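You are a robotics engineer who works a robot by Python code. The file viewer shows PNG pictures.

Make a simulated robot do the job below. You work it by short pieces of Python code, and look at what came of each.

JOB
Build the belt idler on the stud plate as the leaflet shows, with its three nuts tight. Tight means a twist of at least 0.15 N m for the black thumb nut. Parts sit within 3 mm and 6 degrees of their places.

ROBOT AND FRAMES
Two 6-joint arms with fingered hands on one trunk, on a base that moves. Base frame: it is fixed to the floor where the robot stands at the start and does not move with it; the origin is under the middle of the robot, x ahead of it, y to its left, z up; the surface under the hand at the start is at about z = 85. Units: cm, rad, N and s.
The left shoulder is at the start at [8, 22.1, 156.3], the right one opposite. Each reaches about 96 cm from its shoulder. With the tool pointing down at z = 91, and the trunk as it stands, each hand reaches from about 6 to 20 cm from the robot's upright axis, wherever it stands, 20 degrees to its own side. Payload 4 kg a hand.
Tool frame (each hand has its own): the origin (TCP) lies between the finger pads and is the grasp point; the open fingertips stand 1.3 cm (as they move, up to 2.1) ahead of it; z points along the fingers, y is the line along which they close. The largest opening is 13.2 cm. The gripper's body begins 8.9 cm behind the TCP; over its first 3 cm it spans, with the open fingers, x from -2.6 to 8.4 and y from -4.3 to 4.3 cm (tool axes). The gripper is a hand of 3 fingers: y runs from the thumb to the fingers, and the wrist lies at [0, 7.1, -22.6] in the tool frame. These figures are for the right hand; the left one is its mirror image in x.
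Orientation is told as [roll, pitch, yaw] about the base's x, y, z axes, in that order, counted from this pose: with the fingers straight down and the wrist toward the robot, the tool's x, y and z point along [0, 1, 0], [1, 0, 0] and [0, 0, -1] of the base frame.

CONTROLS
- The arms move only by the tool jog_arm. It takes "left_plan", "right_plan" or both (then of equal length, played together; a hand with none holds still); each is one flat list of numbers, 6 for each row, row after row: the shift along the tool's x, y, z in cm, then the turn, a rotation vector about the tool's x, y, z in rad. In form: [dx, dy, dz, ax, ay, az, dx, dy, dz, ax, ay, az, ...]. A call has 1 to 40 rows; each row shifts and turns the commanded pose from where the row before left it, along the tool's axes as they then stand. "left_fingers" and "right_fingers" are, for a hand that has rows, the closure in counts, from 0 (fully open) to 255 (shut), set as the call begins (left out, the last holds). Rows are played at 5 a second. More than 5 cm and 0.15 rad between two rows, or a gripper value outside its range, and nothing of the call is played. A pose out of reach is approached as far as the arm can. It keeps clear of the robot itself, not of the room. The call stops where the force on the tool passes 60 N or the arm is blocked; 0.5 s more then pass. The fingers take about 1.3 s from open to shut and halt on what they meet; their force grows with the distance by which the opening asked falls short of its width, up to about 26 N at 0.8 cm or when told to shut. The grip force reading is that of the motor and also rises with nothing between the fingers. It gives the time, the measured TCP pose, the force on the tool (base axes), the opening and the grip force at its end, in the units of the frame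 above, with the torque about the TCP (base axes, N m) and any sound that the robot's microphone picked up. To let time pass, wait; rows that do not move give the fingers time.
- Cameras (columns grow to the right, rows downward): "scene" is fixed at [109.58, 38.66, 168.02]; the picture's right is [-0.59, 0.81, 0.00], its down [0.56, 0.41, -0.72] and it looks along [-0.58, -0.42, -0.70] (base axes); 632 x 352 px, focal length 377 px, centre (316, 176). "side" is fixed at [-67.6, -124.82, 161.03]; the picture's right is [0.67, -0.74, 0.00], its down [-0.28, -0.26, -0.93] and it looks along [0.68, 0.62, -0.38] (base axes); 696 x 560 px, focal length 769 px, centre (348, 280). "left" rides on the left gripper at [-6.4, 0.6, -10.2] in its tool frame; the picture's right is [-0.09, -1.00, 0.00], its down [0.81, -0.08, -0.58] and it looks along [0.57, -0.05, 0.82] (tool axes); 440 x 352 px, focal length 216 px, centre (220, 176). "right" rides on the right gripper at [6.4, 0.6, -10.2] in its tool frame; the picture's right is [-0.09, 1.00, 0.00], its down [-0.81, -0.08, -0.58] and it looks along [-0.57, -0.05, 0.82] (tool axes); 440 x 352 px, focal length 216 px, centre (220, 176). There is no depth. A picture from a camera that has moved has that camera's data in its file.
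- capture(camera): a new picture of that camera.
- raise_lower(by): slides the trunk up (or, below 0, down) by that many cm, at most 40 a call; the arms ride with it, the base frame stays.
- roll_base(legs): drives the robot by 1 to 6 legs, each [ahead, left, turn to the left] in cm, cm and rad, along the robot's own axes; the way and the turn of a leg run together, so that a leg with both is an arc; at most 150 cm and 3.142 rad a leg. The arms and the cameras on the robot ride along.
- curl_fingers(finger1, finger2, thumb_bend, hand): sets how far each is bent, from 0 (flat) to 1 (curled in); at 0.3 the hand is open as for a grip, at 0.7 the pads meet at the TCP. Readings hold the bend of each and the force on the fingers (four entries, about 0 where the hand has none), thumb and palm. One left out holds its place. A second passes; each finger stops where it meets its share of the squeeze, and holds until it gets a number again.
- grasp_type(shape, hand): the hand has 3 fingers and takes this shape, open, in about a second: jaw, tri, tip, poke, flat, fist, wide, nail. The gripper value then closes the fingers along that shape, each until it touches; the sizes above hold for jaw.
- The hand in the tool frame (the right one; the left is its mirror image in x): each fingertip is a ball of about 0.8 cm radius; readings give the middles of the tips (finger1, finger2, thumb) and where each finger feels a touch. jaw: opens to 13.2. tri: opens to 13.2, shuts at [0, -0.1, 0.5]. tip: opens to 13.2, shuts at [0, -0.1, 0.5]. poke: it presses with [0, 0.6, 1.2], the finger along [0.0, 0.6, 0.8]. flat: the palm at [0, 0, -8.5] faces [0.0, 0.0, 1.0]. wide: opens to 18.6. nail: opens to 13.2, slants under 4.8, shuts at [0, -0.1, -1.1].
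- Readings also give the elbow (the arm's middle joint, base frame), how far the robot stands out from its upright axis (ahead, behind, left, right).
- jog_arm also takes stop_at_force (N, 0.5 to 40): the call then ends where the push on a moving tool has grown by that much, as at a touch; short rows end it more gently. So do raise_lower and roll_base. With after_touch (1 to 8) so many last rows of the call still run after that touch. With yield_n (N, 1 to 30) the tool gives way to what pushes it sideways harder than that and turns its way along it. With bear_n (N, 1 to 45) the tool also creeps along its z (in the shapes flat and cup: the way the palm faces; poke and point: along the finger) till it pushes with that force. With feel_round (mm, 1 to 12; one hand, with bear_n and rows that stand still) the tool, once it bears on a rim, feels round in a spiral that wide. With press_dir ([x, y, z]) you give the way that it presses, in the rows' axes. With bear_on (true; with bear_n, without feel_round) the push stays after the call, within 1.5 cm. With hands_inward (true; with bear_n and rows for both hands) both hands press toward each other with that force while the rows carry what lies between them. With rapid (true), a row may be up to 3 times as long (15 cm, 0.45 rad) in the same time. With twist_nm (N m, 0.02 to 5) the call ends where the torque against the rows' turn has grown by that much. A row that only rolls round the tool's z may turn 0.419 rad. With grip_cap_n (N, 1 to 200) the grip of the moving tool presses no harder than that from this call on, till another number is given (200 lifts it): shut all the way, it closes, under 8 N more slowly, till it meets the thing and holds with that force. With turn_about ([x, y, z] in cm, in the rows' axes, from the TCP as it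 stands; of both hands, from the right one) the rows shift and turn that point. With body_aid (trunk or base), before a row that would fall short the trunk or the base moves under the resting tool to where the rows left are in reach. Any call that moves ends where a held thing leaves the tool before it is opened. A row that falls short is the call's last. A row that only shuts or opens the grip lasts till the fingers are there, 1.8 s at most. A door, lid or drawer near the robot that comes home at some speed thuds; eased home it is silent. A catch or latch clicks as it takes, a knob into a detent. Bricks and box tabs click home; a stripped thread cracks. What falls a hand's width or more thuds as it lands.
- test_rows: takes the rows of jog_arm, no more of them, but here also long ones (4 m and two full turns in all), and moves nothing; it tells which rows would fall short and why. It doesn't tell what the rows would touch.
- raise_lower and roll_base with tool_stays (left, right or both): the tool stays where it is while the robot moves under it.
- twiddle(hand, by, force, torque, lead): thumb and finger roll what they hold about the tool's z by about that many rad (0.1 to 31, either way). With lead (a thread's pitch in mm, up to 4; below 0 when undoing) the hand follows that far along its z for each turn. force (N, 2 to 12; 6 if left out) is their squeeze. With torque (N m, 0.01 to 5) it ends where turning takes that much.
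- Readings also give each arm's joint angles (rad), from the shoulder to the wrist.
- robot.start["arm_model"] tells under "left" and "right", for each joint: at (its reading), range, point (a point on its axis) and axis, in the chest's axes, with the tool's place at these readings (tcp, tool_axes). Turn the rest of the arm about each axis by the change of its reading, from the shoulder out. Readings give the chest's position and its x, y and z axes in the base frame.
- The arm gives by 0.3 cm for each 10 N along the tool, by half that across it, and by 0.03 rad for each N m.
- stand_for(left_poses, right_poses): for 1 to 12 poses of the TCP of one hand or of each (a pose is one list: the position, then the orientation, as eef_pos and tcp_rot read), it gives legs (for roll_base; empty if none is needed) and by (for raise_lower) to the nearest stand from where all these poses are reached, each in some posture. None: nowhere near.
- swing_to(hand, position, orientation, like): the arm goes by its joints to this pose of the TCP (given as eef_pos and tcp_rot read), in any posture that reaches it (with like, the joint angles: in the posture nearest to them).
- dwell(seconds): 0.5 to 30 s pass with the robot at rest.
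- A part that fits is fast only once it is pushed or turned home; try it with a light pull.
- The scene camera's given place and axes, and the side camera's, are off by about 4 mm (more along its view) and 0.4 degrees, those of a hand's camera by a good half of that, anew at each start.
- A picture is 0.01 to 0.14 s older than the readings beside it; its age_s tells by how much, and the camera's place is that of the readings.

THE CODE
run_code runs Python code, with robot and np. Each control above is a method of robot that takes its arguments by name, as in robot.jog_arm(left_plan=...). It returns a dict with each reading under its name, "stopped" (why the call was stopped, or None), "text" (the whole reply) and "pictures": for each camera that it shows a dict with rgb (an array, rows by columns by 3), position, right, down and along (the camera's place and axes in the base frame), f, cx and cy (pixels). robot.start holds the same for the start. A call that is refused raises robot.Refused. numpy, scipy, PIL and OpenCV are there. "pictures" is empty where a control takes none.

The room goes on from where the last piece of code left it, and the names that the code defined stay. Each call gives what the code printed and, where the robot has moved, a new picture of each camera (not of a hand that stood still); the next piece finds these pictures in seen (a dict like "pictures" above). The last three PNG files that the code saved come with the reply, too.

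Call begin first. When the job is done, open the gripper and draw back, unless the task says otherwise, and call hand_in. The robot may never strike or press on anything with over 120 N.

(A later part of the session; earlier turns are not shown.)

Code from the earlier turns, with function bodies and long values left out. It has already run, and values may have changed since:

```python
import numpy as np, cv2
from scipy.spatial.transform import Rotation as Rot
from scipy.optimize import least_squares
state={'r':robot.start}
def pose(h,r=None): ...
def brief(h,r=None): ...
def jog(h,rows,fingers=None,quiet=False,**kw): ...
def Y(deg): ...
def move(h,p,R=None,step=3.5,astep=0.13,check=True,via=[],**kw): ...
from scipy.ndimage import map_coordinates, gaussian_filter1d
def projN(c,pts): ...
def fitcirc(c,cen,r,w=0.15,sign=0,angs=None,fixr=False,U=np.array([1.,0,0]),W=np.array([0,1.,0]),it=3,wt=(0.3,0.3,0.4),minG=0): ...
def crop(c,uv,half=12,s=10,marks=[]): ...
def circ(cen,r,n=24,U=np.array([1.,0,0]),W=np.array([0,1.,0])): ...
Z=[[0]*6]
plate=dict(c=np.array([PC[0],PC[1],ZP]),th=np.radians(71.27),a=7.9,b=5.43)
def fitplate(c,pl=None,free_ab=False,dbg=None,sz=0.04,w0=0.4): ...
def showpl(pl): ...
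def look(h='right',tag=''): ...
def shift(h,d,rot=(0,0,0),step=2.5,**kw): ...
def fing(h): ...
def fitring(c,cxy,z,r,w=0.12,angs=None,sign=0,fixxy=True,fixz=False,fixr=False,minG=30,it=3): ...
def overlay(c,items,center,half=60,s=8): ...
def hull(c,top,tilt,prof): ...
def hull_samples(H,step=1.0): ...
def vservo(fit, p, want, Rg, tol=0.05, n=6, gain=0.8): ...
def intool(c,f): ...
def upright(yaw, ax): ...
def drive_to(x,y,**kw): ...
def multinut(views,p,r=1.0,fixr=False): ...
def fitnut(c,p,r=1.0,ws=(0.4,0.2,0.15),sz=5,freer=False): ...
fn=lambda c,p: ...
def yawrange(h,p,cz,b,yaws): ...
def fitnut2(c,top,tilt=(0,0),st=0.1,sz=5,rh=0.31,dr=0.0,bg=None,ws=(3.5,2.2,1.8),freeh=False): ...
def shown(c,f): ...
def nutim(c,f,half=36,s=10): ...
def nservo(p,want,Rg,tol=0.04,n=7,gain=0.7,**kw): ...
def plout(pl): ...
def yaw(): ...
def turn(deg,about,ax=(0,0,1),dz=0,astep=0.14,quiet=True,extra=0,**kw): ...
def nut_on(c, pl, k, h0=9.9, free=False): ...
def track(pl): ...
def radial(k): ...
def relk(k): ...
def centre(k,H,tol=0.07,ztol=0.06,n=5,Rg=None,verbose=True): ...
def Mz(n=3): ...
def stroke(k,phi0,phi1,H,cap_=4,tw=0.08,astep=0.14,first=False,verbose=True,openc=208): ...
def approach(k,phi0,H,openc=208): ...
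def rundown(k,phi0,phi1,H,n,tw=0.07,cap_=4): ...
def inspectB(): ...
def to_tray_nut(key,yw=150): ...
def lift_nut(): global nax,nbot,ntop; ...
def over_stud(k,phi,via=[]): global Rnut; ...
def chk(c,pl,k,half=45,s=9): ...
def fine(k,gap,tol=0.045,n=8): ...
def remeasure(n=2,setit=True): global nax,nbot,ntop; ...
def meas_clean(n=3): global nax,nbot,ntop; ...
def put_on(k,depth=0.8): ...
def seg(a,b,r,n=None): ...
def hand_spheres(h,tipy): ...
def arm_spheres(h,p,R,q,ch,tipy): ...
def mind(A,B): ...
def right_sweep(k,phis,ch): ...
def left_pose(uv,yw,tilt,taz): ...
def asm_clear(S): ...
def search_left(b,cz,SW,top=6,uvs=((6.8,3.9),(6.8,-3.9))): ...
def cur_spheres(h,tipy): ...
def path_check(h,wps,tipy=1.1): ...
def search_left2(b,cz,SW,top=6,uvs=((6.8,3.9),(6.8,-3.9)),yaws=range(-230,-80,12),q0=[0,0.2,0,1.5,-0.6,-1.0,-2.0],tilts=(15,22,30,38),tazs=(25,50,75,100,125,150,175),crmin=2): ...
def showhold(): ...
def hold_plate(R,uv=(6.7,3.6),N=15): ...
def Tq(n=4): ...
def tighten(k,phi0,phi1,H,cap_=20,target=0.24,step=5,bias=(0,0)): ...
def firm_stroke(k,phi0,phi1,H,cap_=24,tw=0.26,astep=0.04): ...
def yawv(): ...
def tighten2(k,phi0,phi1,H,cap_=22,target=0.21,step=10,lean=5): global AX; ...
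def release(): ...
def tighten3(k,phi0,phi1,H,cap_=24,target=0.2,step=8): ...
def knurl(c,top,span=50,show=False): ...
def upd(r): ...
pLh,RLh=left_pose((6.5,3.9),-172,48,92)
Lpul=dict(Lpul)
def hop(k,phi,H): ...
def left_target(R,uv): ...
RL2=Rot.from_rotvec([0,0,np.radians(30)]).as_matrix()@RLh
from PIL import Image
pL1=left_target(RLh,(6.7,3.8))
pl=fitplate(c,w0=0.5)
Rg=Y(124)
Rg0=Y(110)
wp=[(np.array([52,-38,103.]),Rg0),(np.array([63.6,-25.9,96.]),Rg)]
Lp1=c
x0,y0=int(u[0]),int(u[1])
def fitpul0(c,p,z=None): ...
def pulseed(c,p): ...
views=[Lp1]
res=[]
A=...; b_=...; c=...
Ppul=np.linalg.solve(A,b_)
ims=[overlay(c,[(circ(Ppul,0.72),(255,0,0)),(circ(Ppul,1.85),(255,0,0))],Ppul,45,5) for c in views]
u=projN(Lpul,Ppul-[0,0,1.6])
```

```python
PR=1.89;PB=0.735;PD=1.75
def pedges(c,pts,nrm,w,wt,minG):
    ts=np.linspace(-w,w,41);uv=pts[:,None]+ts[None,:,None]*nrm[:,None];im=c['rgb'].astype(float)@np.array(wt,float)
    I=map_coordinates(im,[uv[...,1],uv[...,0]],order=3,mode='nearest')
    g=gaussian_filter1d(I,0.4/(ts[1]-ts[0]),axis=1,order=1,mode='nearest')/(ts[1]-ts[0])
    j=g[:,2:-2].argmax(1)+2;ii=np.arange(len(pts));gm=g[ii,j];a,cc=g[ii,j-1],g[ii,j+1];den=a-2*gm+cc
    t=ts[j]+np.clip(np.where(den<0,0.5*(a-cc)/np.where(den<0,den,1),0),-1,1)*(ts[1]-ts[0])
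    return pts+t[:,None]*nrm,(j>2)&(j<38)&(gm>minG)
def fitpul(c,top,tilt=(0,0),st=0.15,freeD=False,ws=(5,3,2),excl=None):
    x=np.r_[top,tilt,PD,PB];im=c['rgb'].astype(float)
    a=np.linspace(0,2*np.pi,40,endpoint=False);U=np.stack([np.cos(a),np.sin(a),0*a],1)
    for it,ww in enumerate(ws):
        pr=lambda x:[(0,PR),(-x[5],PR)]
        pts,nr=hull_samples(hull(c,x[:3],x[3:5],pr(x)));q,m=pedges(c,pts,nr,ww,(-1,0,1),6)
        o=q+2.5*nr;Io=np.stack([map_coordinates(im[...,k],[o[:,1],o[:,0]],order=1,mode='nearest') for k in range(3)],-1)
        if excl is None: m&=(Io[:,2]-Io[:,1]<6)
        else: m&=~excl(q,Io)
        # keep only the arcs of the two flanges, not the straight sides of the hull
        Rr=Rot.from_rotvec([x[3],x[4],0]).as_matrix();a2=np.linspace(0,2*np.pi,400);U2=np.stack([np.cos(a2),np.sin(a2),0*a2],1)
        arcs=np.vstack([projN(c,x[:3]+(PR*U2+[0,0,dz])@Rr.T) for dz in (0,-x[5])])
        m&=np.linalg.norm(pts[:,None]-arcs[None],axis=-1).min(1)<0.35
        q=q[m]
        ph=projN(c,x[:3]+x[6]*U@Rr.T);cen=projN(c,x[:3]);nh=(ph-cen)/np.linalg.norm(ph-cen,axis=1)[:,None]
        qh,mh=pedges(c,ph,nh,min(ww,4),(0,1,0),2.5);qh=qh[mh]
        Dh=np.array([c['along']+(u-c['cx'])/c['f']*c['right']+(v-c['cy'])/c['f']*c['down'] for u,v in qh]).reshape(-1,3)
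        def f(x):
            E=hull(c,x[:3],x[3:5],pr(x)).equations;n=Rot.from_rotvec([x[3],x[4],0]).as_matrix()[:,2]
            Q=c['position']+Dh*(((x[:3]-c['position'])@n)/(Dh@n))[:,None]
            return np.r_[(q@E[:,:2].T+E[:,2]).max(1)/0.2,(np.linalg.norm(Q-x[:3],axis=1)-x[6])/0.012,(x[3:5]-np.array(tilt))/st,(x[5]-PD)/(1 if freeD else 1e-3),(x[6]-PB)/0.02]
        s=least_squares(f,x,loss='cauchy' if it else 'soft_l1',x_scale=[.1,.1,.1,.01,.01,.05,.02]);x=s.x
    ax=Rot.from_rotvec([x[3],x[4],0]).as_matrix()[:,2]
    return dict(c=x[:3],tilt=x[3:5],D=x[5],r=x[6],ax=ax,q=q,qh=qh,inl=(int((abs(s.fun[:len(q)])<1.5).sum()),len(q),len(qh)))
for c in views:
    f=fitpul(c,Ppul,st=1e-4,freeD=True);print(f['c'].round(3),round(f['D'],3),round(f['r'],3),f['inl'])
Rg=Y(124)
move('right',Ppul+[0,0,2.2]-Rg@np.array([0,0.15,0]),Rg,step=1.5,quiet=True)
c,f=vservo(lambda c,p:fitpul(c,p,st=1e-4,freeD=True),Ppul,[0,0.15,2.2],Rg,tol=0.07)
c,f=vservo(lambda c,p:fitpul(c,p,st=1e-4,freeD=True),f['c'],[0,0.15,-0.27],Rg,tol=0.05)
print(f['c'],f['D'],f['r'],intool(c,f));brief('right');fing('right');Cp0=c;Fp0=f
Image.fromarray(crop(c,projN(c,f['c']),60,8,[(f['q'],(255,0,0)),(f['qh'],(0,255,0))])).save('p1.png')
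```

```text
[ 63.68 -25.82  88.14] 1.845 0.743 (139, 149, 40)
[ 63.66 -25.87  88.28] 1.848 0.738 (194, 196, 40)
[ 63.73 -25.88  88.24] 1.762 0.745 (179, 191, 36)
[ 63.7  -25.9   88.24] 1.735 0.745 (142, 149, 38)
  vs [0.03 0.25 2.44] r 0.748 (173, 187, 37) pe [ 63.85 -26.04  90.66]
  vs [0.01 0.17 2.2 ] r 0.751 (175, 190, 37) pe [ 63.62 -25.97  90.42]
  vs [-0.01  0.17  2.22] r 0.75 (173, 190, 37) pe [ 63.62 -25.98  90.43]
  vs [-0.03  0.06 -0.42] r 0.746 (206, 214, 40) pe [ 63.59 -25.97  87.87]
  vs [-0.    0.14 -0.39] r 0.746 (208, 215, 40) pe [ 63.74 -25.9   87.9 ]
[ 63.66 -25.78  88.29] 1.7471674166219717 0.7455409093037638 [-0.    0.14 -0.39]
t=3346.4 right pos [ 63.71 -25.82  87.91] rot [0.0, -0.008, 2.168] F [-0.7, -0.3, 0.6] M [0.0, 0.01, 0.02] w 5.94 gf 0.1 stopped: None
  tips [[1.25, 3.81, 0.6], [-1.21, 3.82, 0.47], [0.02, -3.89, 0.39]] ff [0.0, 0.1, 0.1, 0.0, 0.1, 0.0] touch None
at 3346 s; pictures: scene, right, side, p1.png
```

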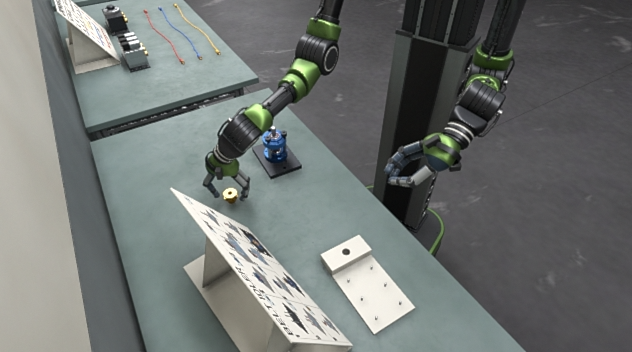

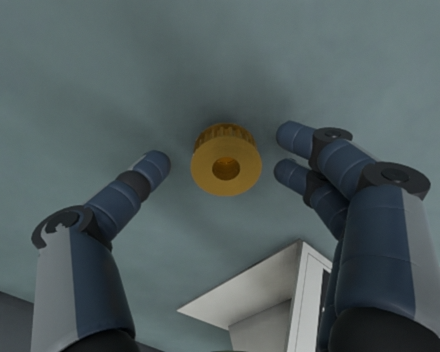

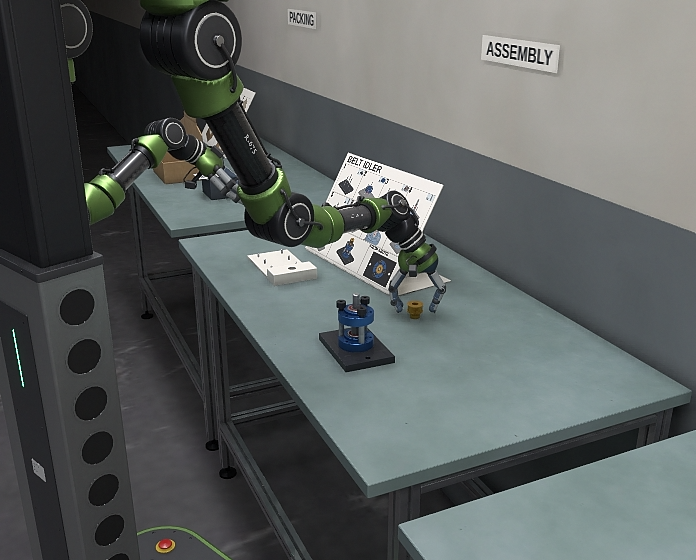

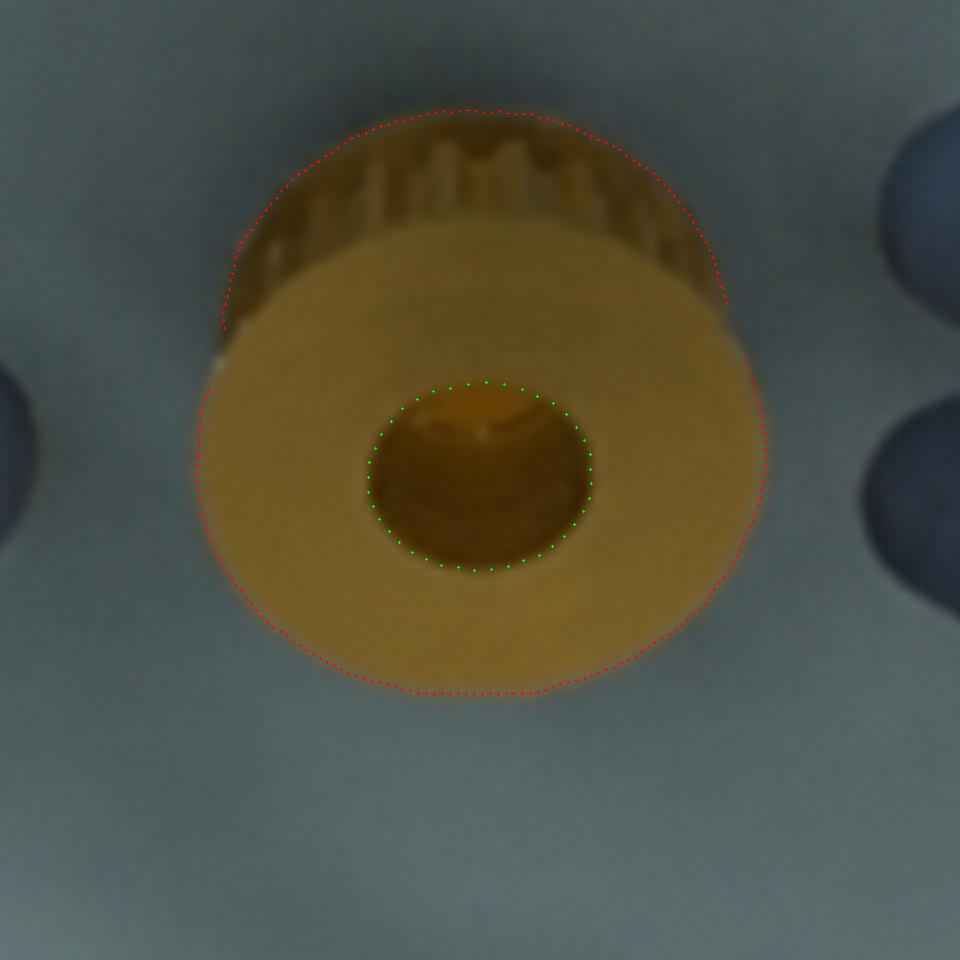

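```python
PD=1.75;PB=0.745
shift('right',[0,0,0.12],step=0.12,quiet=True)
c=look();f=fitpul(c,Fp0['c']);print(intool(c,f),np.degrees(f['tilt']).round(2))
jog('right',Z*3,fingers=172,quiet=True);fing('right')
for cp in (3,6,10):
    r=jog('right',Z*5,fingers=255,grip_cap_n=cp);fing('right')
c=look();f=fitpul(c,f['c']);print(intool(c,f),np.degrees(f['tilt']).round(2),f['inl'])
Image.fromarray(crop(c,projN(c,f['c']),60,8,[(f['q'],(255,0,0)),(f['qh'],(0,255,0))])).save('p1.png')
```

```text
[-0.02  0.1  -0.27] [ 0.13 -0.28]
  tips [[1.14, 3.01, 0.62], [-1.24, 2.88, 0.5], [0.0, -3.01, 0.43]] ff [0.0, 0.0, 0.0, 0.0, 0.0, 0.0] touch None
t=3350.7 right pos [ 63.63 -25.97  88.04] rot [0.0, -0.008, 2.168] F [0.3, -0.1, -0.1] M [-0.02, 0.0, -0.01] w 3.1 gf 3.2 stopped: None
  tips [[1.21, 2.23, 0.57], [-1.16, 2.44, 0.6], [0.04, -2.45, 0.33]] ff [2.5, 1.2, 0.0, 0.1, 3.5, 0.1] touch [[1.04, 1.77, 0.63], [-0.93, 1.79, 0.54], [-0.07, -1.71, 0.5]]
t=3351.8 right pos [ 63.64 -25.97  88.03] rot [0.0, -0.008, 2.168] F [0.0, 0.5, -0.3] M [-0.02, 0.0, 0.02] w 3.07 gf 5.7 stopped: None
  tips [[1.21, 2.23, 0.57], [-1.16, 2.44, 0.6], [0.04, -2.45, 0.33]] ff [3.8, 2.2, 0.0, 0.1, 5.8, 0.0] touch [[1.0, 1.7, 0.41], [-0.85, 1.79, 0.47], [-0.14, -1.6, 0.42]]
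t=3352.9 right pos [ 63.64 -25.97  88.03] rot [0.0, -0.008, 2.168] F [0.5, -0.3, 0.1] M [0.0, 0.02, 0.02] w 3.05 gf 10.3 stopped: None
  tips [[1.27, 2.32, 0.49], [-1.27, 2.28, 0.53], [-0.08, -2.32, 0.43]] ff [5.6, 3.8, 0.1, 0.0, 9.0, 0.0] touch [[1.01, 1.71, 0.43], [-0.83, 1.86, 0.51], [-0.06, -1.69, 0.46]]
[-0.04  0.14 -0.33] [-0.62 -0.26] (152, 166, 40)
at 3353 s; pictures: scene, right, side, p1.png
```

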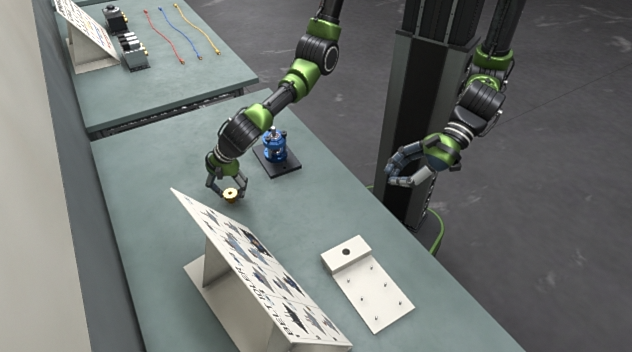

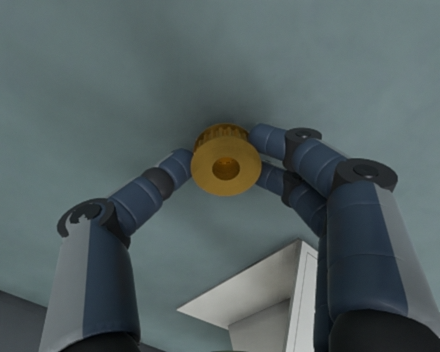

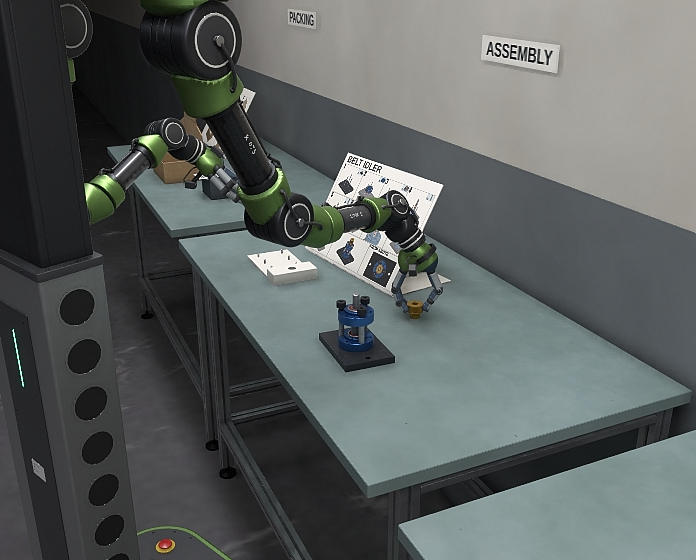

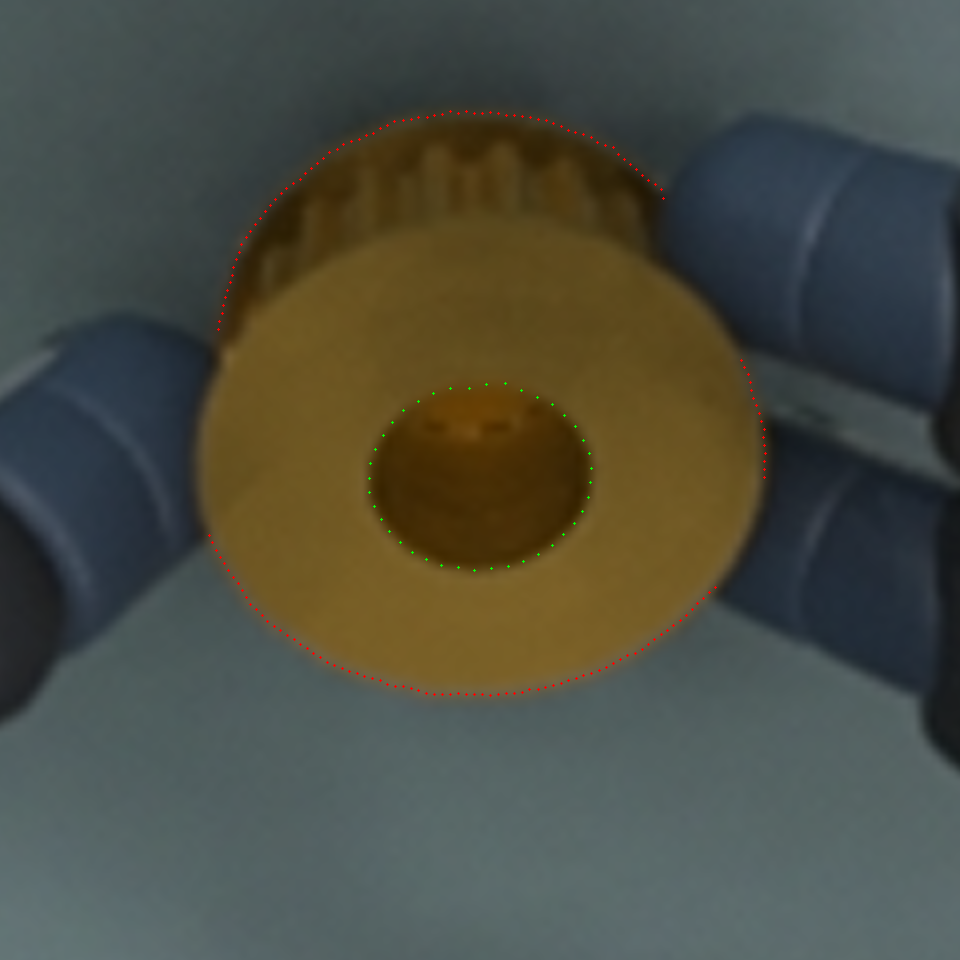

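```python
op=intool(c,f)
shift('right',[0,0,2],step=0.5,quiet=True);print(Mz(3).round(2))
Rg=Y(124)
pv=np.r_[plate['c'][:2],104.5]+Rg@np.array([-1.8,-0.14,0])
wp=[(np.array([60,-27,100.]),Rg),(np.array([52,-27,105.]),Rg),(pv,Rg)]
w=path_check('right',wp)
move('right',pv,Rg,via=wp[:-1],step=2.0)
c=look();f=fitpul(c,c['pe']+c['R']@op);print(intool(c,f),np.degrees(f['tilt']).round(2),f['inl'])
pl=fitplate(c,w0=0.8);print(showpl(pl));track(pl)
S=pl['c']+[0,0,11.45]
Image.fromarray(crop(c,projN(c,S),70,8,[(f['q'],(255,0,0)),(f['qh'],(0,255,0)),(projN(c,circ(S,0.68)),(255,255,0)),(projN(c,circ(pl['c']+[0,0,8.49],1.6)),(0,255,255))])).save('p1.png')
```

```text
[-0.01  0.    0.   -0.05 -0.02 -0.18]
path: other arm 9.0 assembly 5.0 margin 0.34 ik err -0.00
t=3360.2 right pos [ 43.08 -25.96 104.49] rot [0.003, 0.003, 2.159] F [-0.5, -0.6, 0.4] M [0.01, 0.01, -0.06] w 3.06 gf 10.2 stopped: None
[-0.07  0.11 -0.28] [-0.74 -0.43] (94, 134, 40)
c=[41.643, -27.037, 86.562] th=64.42 a=7.945 b=5.460 n=[5, 26, 52, 29] res=0.006
at 3361 s; pictures: scene, right, side, p1.png
```

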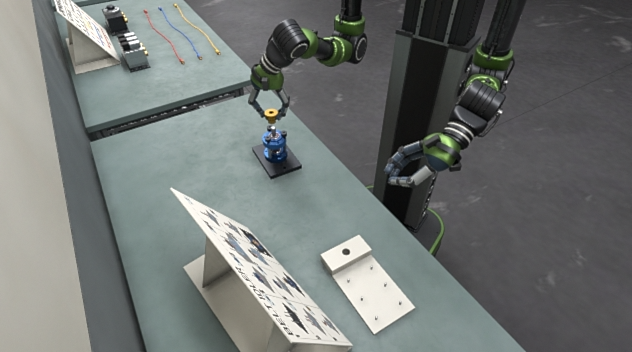

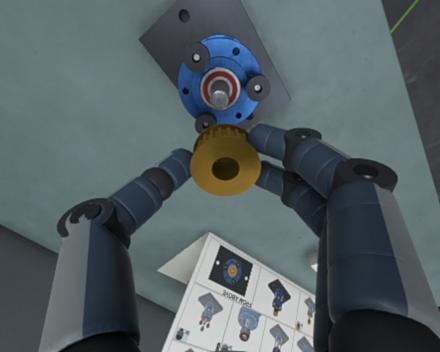

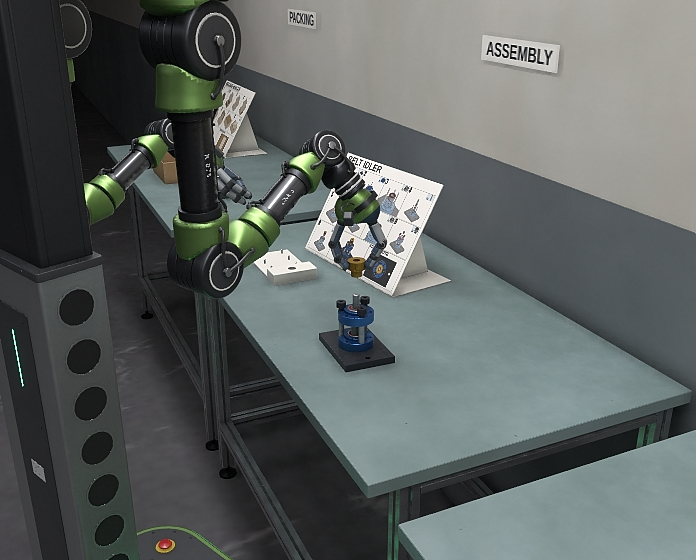

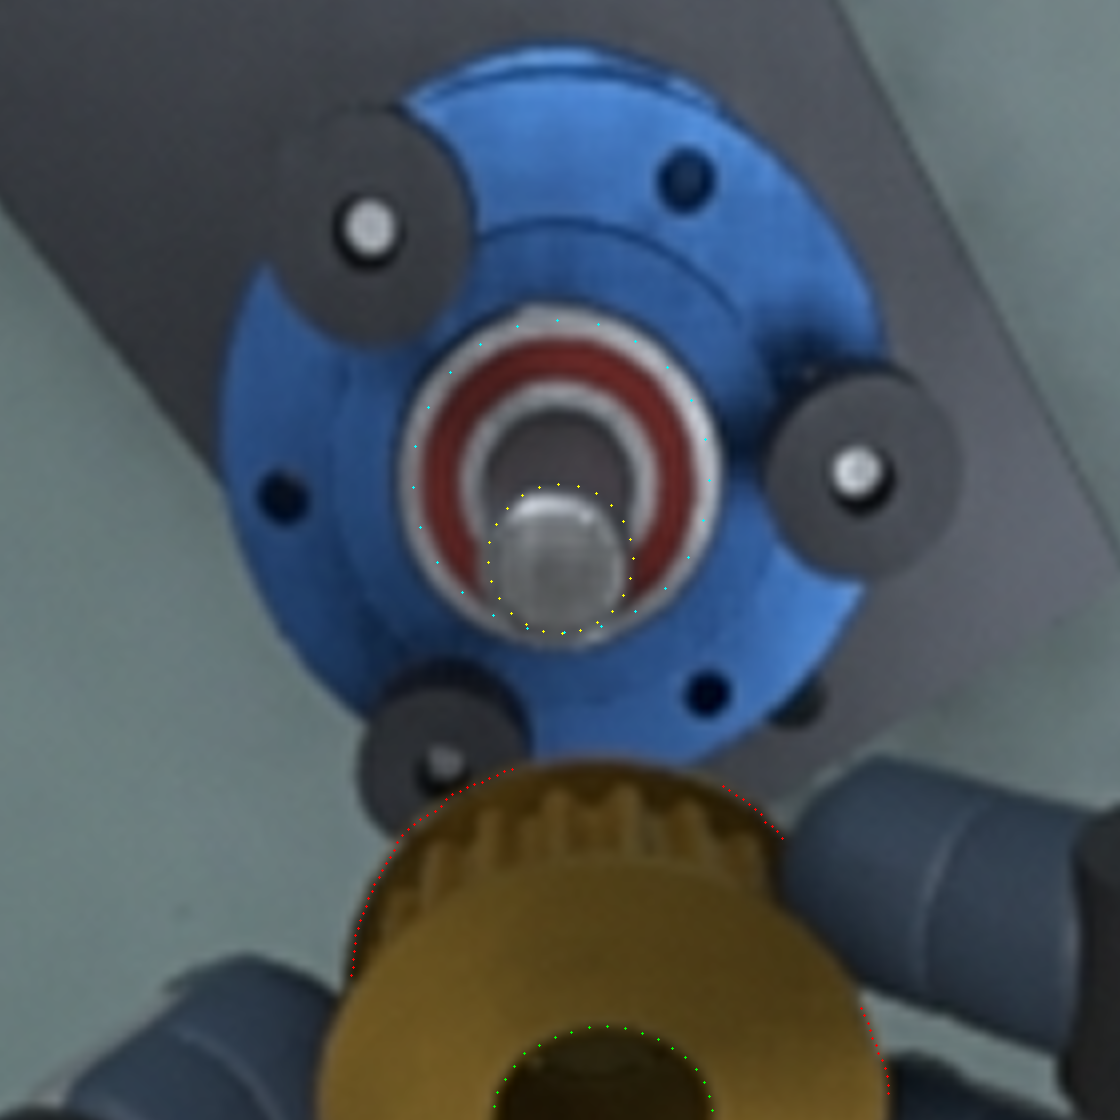

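```python
sv=[c]
for d in ([-2.2,5,0],[-2.2,-5,0]):
    move('right',np.r_[plate['c'][:2],103.5]+Rg@np.array(d),Rg,step=2,quiet=True);sv.append(look())
ims=[];rays=[]
for c in sv:
    pl=fitplate(c,w0=0.5);S=pl['c']+[0,0,11.5]
    fs=fitcirc(c,S,0.62,0.2,sign=-1)
    fb=fitring(c,pl['c'][:2],pl['c'][2]+8.49,1.47,0.12,sign=1,fixxy=False,fixz=True)
    print(showpl(pl),'shaft',(fs['c']-pl['c']).round(3),round(fs['r'],3),fs['frac'],'bear',(fb['c']-pl['c']).round(3),round(fb['r'],3),fb['inl'])
    rays.append((c['position']-pl['c'],fs['c']-c['position']))
    ims.append(crop(c,projN(c,S),25,11,[(projN(c,circ(S,0.68)),(255,255,0)),(projN(c,circ(fs['c'],fs['r'])),(255,0,0)),(projN(c,circ(fb['c'],fb['r'])),(0,255,255))]))
A=np.zeros((3,3));b_=np.zeros(3)
for o,d in rays:
    d=d/np.linalg.norm(d);M=np.eye(3)-np.outer(d,d);A+=M;b_+=M@o
print(np.linalg.solve(A,b_))
Image.fromarray(np.hstack(ims)).save('p1.png')
```

```text
c=[41.643, -27.037, 86.561] th=64.42 a=7.945 b=5.460 n=[5, 26, 52, 29] res=0.006 shaft [ 0.02 -0.04 11.5 ] 0.611 0.6875 bear [ 0.06 -0.    8.49] 1.492 59
c=[41.651, -27.085, 86.633] th=64.15 a=7.945 b=5.460 n=[24, 24, 55, 30] res=0.006 shaft [ 0.12 -0.02 11.5 ] 0.68 0.75 bear [ 0.07 -0.01  8.49] 1.499 56
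c=[41.651, -27.223, 86.66] th=64.14 a=7.945 b=5.460 n=[5, 12, 10, 66] res=0.006 shaft [ 0.02  0.02 11.5 ] 0.588 0.8125 bear [0.02 0.   8.49] 1.476 58
[ 0.02 -0.03 11.63]
at 3364 s; pictures: scene, right, side, p1.png
```

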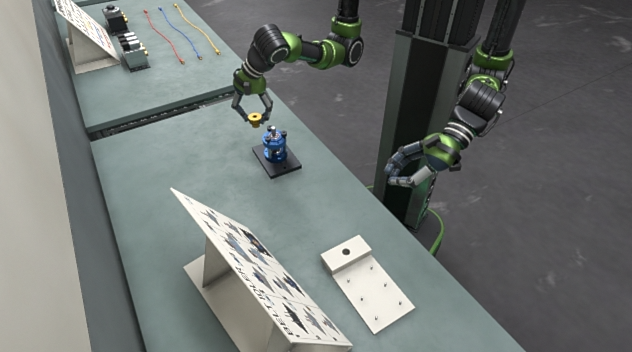

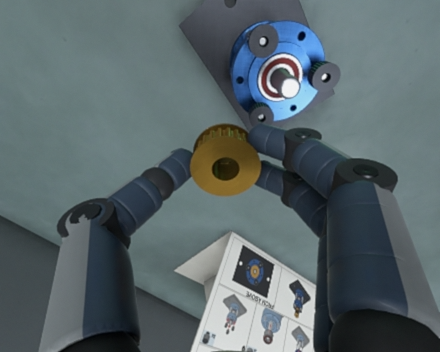

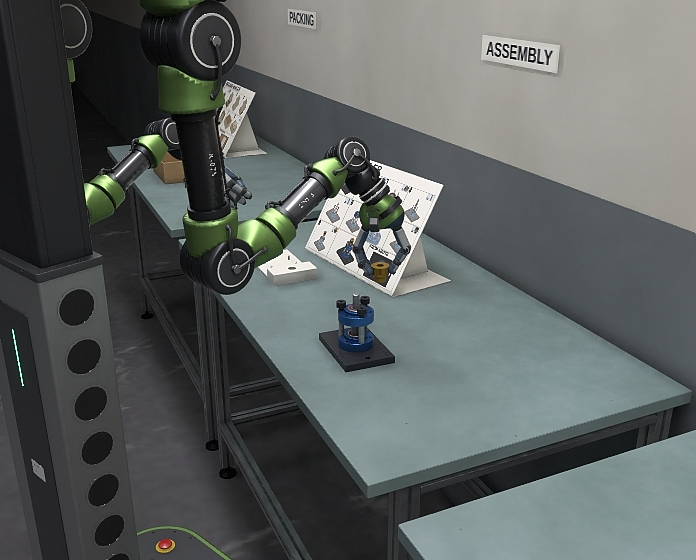

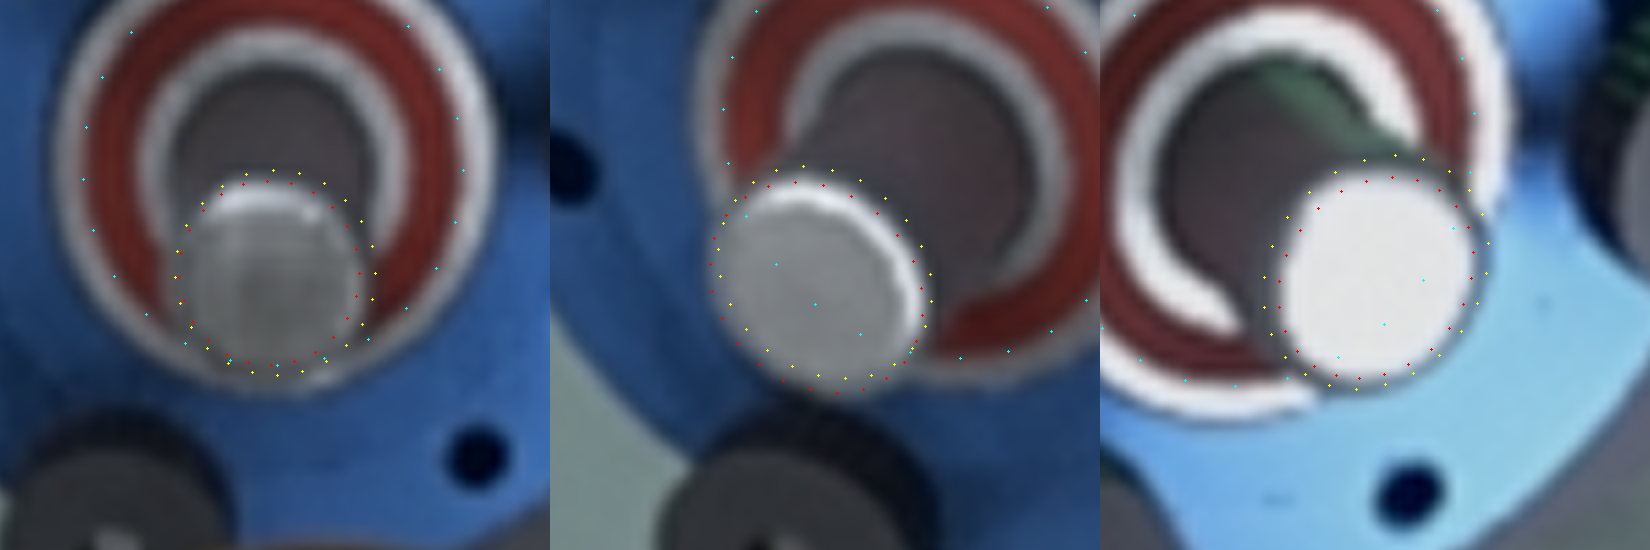

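```python
SOFF=np.array([0.04,-0.02,11.57]);PH=3.25
def relp():
    c=look();f=fitpul(c,c['pe']+c['R']@op);pl=fitplate(c,w0=0.5);track(pl)
    bot=f['c']-PH*f['ax'];e=pl['c']+SOFF-bot
    print('  e',e.round(3),'tilt',np.degrees(f['tilt']).round(2),'intool',intool(c,f),f['inl'],showpl(pl))
    return c,f,pl,e
c=look();f=fitpul(c,c['pe']+c['R']@op);op=intool(c,f);axt=c['R'].T@(-f['ax']);print(op,axt.round(4))
Rg=upright(124,axt)
move('right',np.r_[plate['c'][:2]+SOFF[:2],102.6]-Rg@(op+axt*PH)*[1,1,0],Rg,step=2,quiet=True)
for i in range(5):
    c,f,pl,e=relp()
    if np.linalg.norm(e[:2])<0.045 and abs(e[2]+0.45)<0.15: break
    g=1 if np.linalg.norm(e[:2])>0.25 else 0.7
    shift('right',[e[0]*g,e[1]*g,(e[2]+0.45) if abs(e[2]+0.45)>0.12 else 0],step=0.4,quiet=True,stop_at_force=3)
brief('right')
```

```text
[-0.09  0.11 -0.28] [-0.   -0.01  1.  ]
  e [-0.2  -0.3  -1.41] tilt [ 0.6  -0.97] intool [-0.1   0.11 -0.24] (88, 106, 40) c=[41.636, -27.05, 86.64] th=64.54 a=7.945 b=5.460 n=[4, 37, 60, 30] res=0.009
  e [ 0.03  0.23 -0.47] tilt [ 0.26 -0.49] intool [-0.05  0.11 -0.31] (96, 121, 40) c=[41.618, -27.165, 86.635] th=64.41 a=7.945 b=5.460 n=[2, 39, 65, 31] res=0.008
  e [-0.01  0.03 -0.51] tilt [ 0.36 -0.43] intool [-0.05  0.11 -0.31] (99, 120, 40) c=[41.592, -27.114, 86.557] th=64.39 a=7.945 b=5.460 n=[2, 39, 61, 30] res=0.007
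t=3369.3 right pos [ 41.54 -27.31 101.59] rot [0.006, -0.011, 2.162] F [-0.1, -1.0, -0.1] M [0.0, -0.04, 0.0] w 3.03 gf 10.3 stopped: None
at 3369 s; pictures: scene, right, side
```

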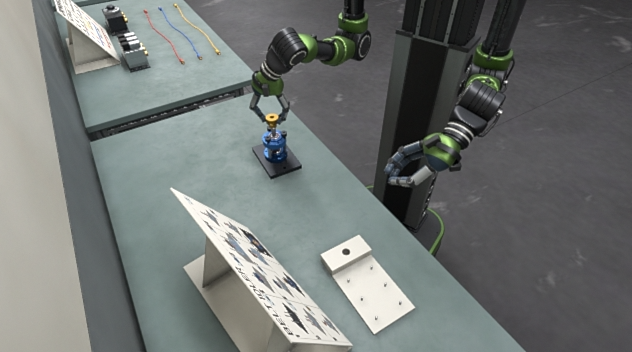

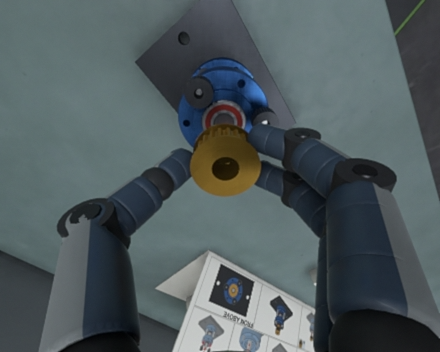

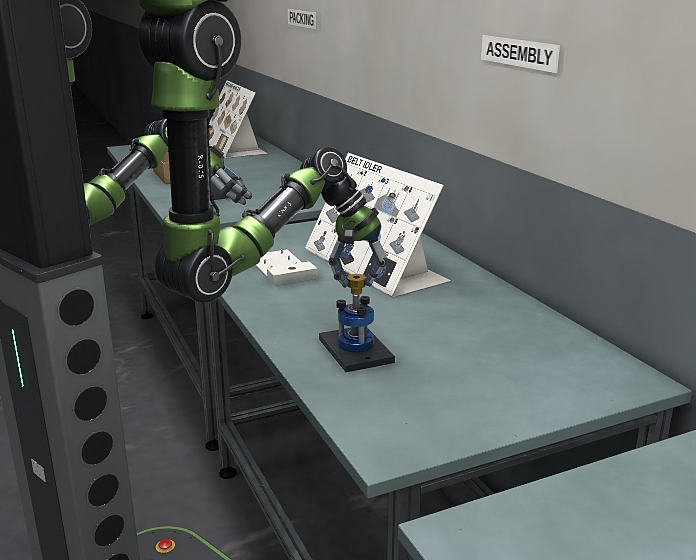

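```python
r=shift('right',[0,0,-1.3],step=0.1,stop_at_force=3);fing('right')
print(Mz(3).round(2))
c,f,pl,e=relp()
```

```text
t=3372.4 right pos [ 41.51 -27.28 100.35] rot [0.006, -0.011, 2.162] F [-0.7, -0.3, -0.3] M [-0.03, 0.0, 0.01] w 3.04 gf 9.6 stopped: None
  tips [[1.17, 2.21, 0.57], [-1.16, 2.31, 0.35], [-0.09, -2.39, 0.42]] ff [5.1, 5.4, 0.0, 0.1, 9.5, 0.0] touch [[1.0, 1.71, 0.59], [-0.87, 1.85, 0.29], [-0.1, -1.69, 0.45]]
[ 0.    0.    0.   -0.36  0.09 -0.76]
  e [-0.04  0.09  0.79] tilt [ 0.73 -0.54] intool [-0.04  0.1  -0.31] (99, 119, 40) c=[41.541, -27.053, 86.604] th=64.39 a=7.945 b=5.460 n=[2, 38, 60, 30] res=0.006
at 3374 s; pictures: scene, right, side
```

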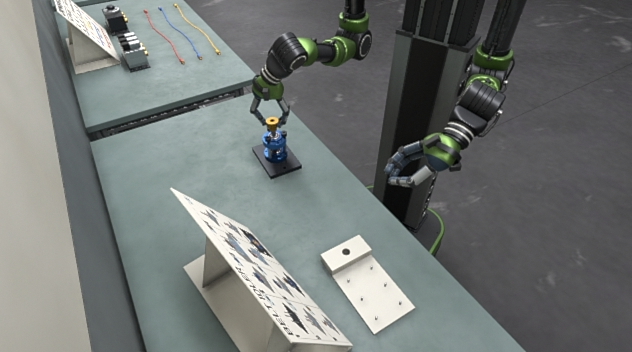

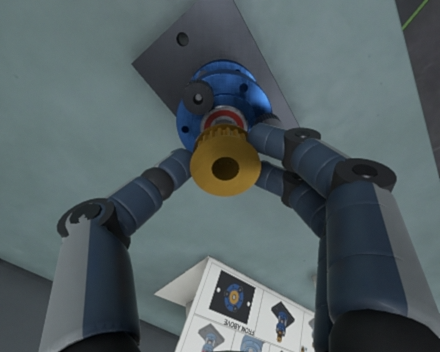

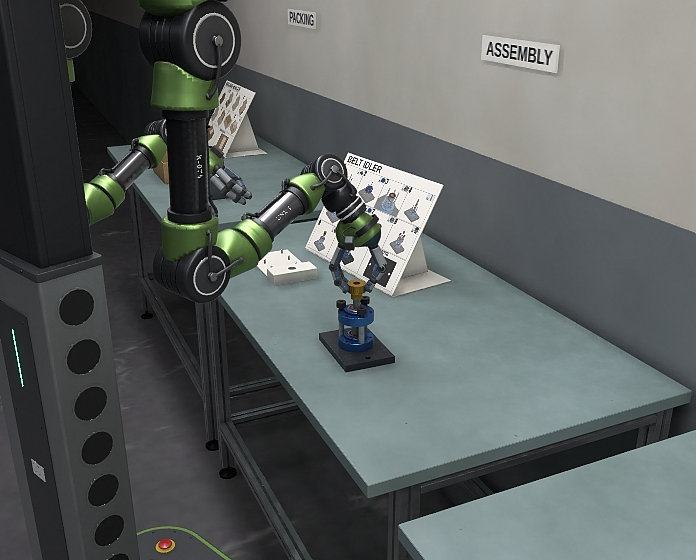

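```python
r=shift('right',[0,0,-1.3],step=0.1,stop_at_force=3);fing('right')
print(Mz(3).round(2))
c,f,pl,e=relp()
if not r['stopped']:
    r=shift('right',[0,0,-1.4],step=0.07,stop_at_force=3);fing('right')
    print(Mz(3).round(2))
    c,f,pl,e=relp()
print('top above plate',(f['c']-pl['c']).round(3))
Image.fromarray(crop(c,projN(c,f['c']),70,8,[(f['q'],(255,0,0)),(f['qh'],(0,255,0))])).save('p1.png')
```

```text
t=3377.5 right pos [ 41.71 -27.33  99.07] rot [0.007, -0.013, 2.163] F [0.5, -0.1, -0.7] M [0.03, 0.01, 0.02] w 2.92 gf 10.2 stopped: None
  tips [[1.17, 2.21, 0.57], [-1.16, 2.31, 0.35], [-0.09, -2.39, 0.42]] ff [4.9, 4.9, 0.0, 0.1, 8.9, 0.0] touch [[0.99, 1.62, 0.55], [-0.88, 1.81, 0.42], [-0.08, -1.66, 0.41]]
[ 0.    0.01  0.   -0.22  0.23 -0.15]
  e [-0.06  0.03  2.09] tilt [ 1.44 -0.3 ] intool [-0.07  0.06 -0.25] (82, 113, 36) c=[41.642, -27.06, 86.577] th=64.45 a=7.945 b=5.460 n=[0, 38, 49, 33] res=0.007
t=3383.5 right pos [ 41.49 -27.24  98.25] rot [0.007, -0.013, 2.163] F [0.6, -1.4, 2.2] M [0.0, -0.02, 0.01] w 2.9 gf 10.5 stopped: stopped in row 17 (right hand): the force on the tool changed by as much as was asked; the commanded pose now lies on the row's line, as far along as the tool got
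  tips [[1.17, 2.21, 0.57], [-1.16, 2.31, 0.35], [-0.09, -2.39, 0.42]] ff [5.4, 5.0, 0.1, 0.0, 9.9, 0.0] touch [[0.99, 1.67, 0.46], [-0.85, 1.83, 0.39], [-0.15, -1.7, 0.46]]
[-0.03 -0.02 -0.    1.07 -0.33  1.98]
  e [0.22 0.3  2.47] tilt [-2.59 -0.66] intool [ 0.18  0.14 -0.63] (77, 129, 35) c=[41.55, -27.024, 86.52] th=64.48 a=7.945 b=5.460 n=[2, 38, 58, 29] res=0.006
top above plate [-0.22 -0.17 12.35]
at 3386 s; pictures: scene, right, side, p1.png
```

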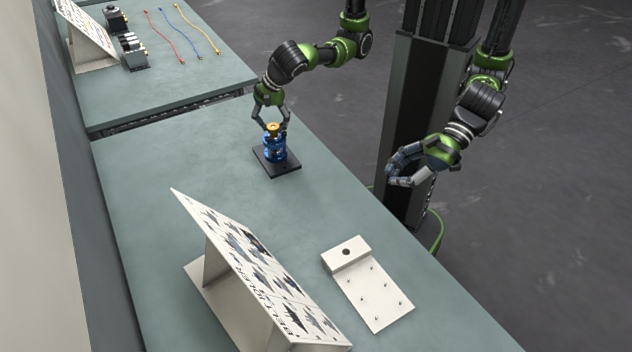

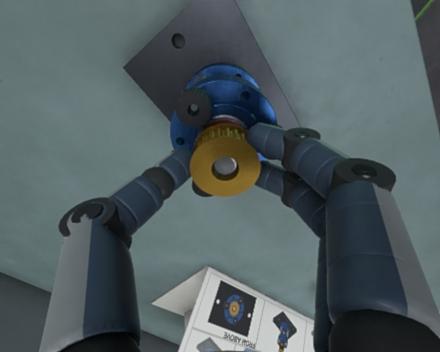

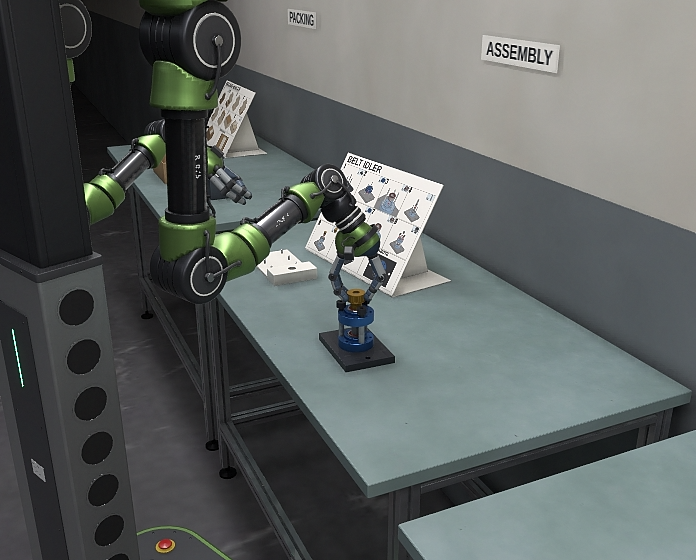

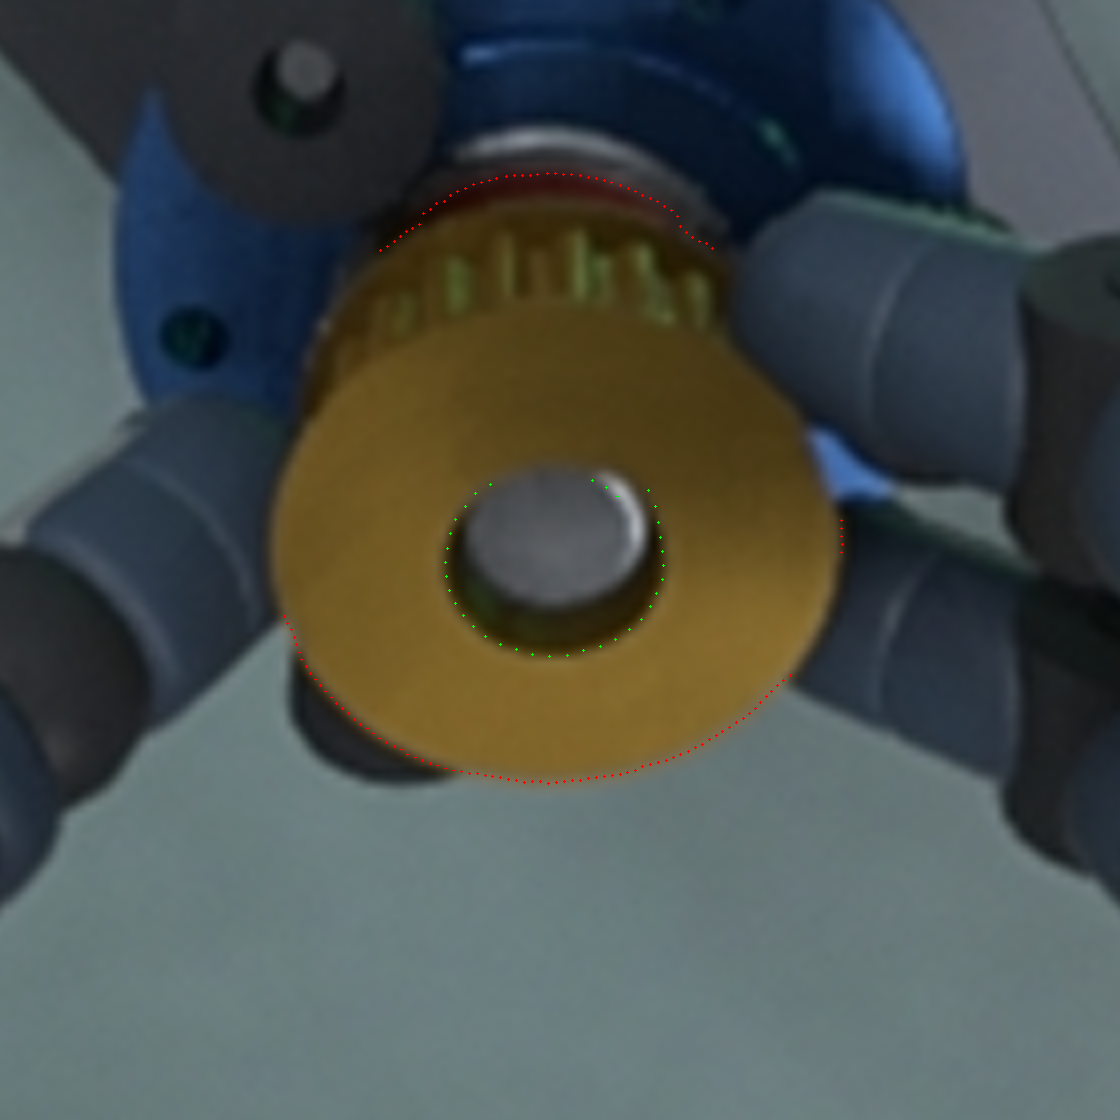

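```python
z0=pose('right')[0][2]
r=jog('right',Z*10,bear_n=6);print(r['right_mean force'],pose('right')[0][2]-z0);fing('right')
c=look();Cq=c
r=shift('right',[0,0,0.1],step=0.1,quiet=True);print(Mz(2).round(2))
r=jog('right',Z*3,fingers=255,grip_cap_n=3,quiet=True)
r=jog('right',Z*4,fingers=165);fing('right')
r=shift('right',[0,0,3.0],step=0.5,stop_at_force=3)
c=look();Cq2=c;pl=fitplate(c,w0=0.5);print(showpl(pl));track(pl)
T0=pl['c']+[0.04,-0.02,11.85]
Image.fromarray(crop(c,projN(c,T0),60,8,[(projN(c,circ(T0,PR)),(255,0,0)),(projN(c,circ(T0,PB)),(0,255,0))])).save('p1.png')
```

```text
t=3387.7 right pos [ 41.53 -27.23  98.21] rot [0.007, -0.013, 2.163] F [0.1, 0.1, 6.1] M [-0.02, 0.01, 0.0] w 2.9 gf 9.6 stopped: None
[0.21, 0.29, 4.67] -0.05000000000001137
  tips [[1.27, 2.2, 0.53], [-1.16, 2.31, 0.35], [0.03, -2.38, 0.37]] ff [5.9, 5.4, 0.0, 0.0, 9.9, 0.0] touch [[1.01, 1.66, 0.48], [-0.85, 1.75, 0.44], [-0.15, -1.71, 0.32]]
[-0.02  0.   -0.    0.22 -0.2   2.54]
t=3392.6 right pos [ 41.69 -27.3   98.19] rot [0.008, -0.011, 2.162] F [-0.2, -0.8, 0.4] M [0.01, 0.02, 0.04] w 4.61 gf 0.1 stopped: None
  tips [[1.21, 3.24, 0.62], [-1.18, 3.09, 0.5], [0.08, -3.17, 0.42]] ff [0.0, 0.0, 0.0, 0.0, 0.0, 0.0] touch None
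t=3394.4 right pos [ 41.52 -27.28 101.21] rot [0.008, -0.011, 2.162] F [1.1, 0.0, 0.4] M [-0.04, 0.05, 0.0] w 4.61 gf 0.0 stopped: None
c=[41.576, -27.118, 86.662] th=64.36 a=7.945 b=5.460 n=[3, 40, 66, 30] res=0.007
at 3395 s; pictures: scene, right, side, p1.png
```

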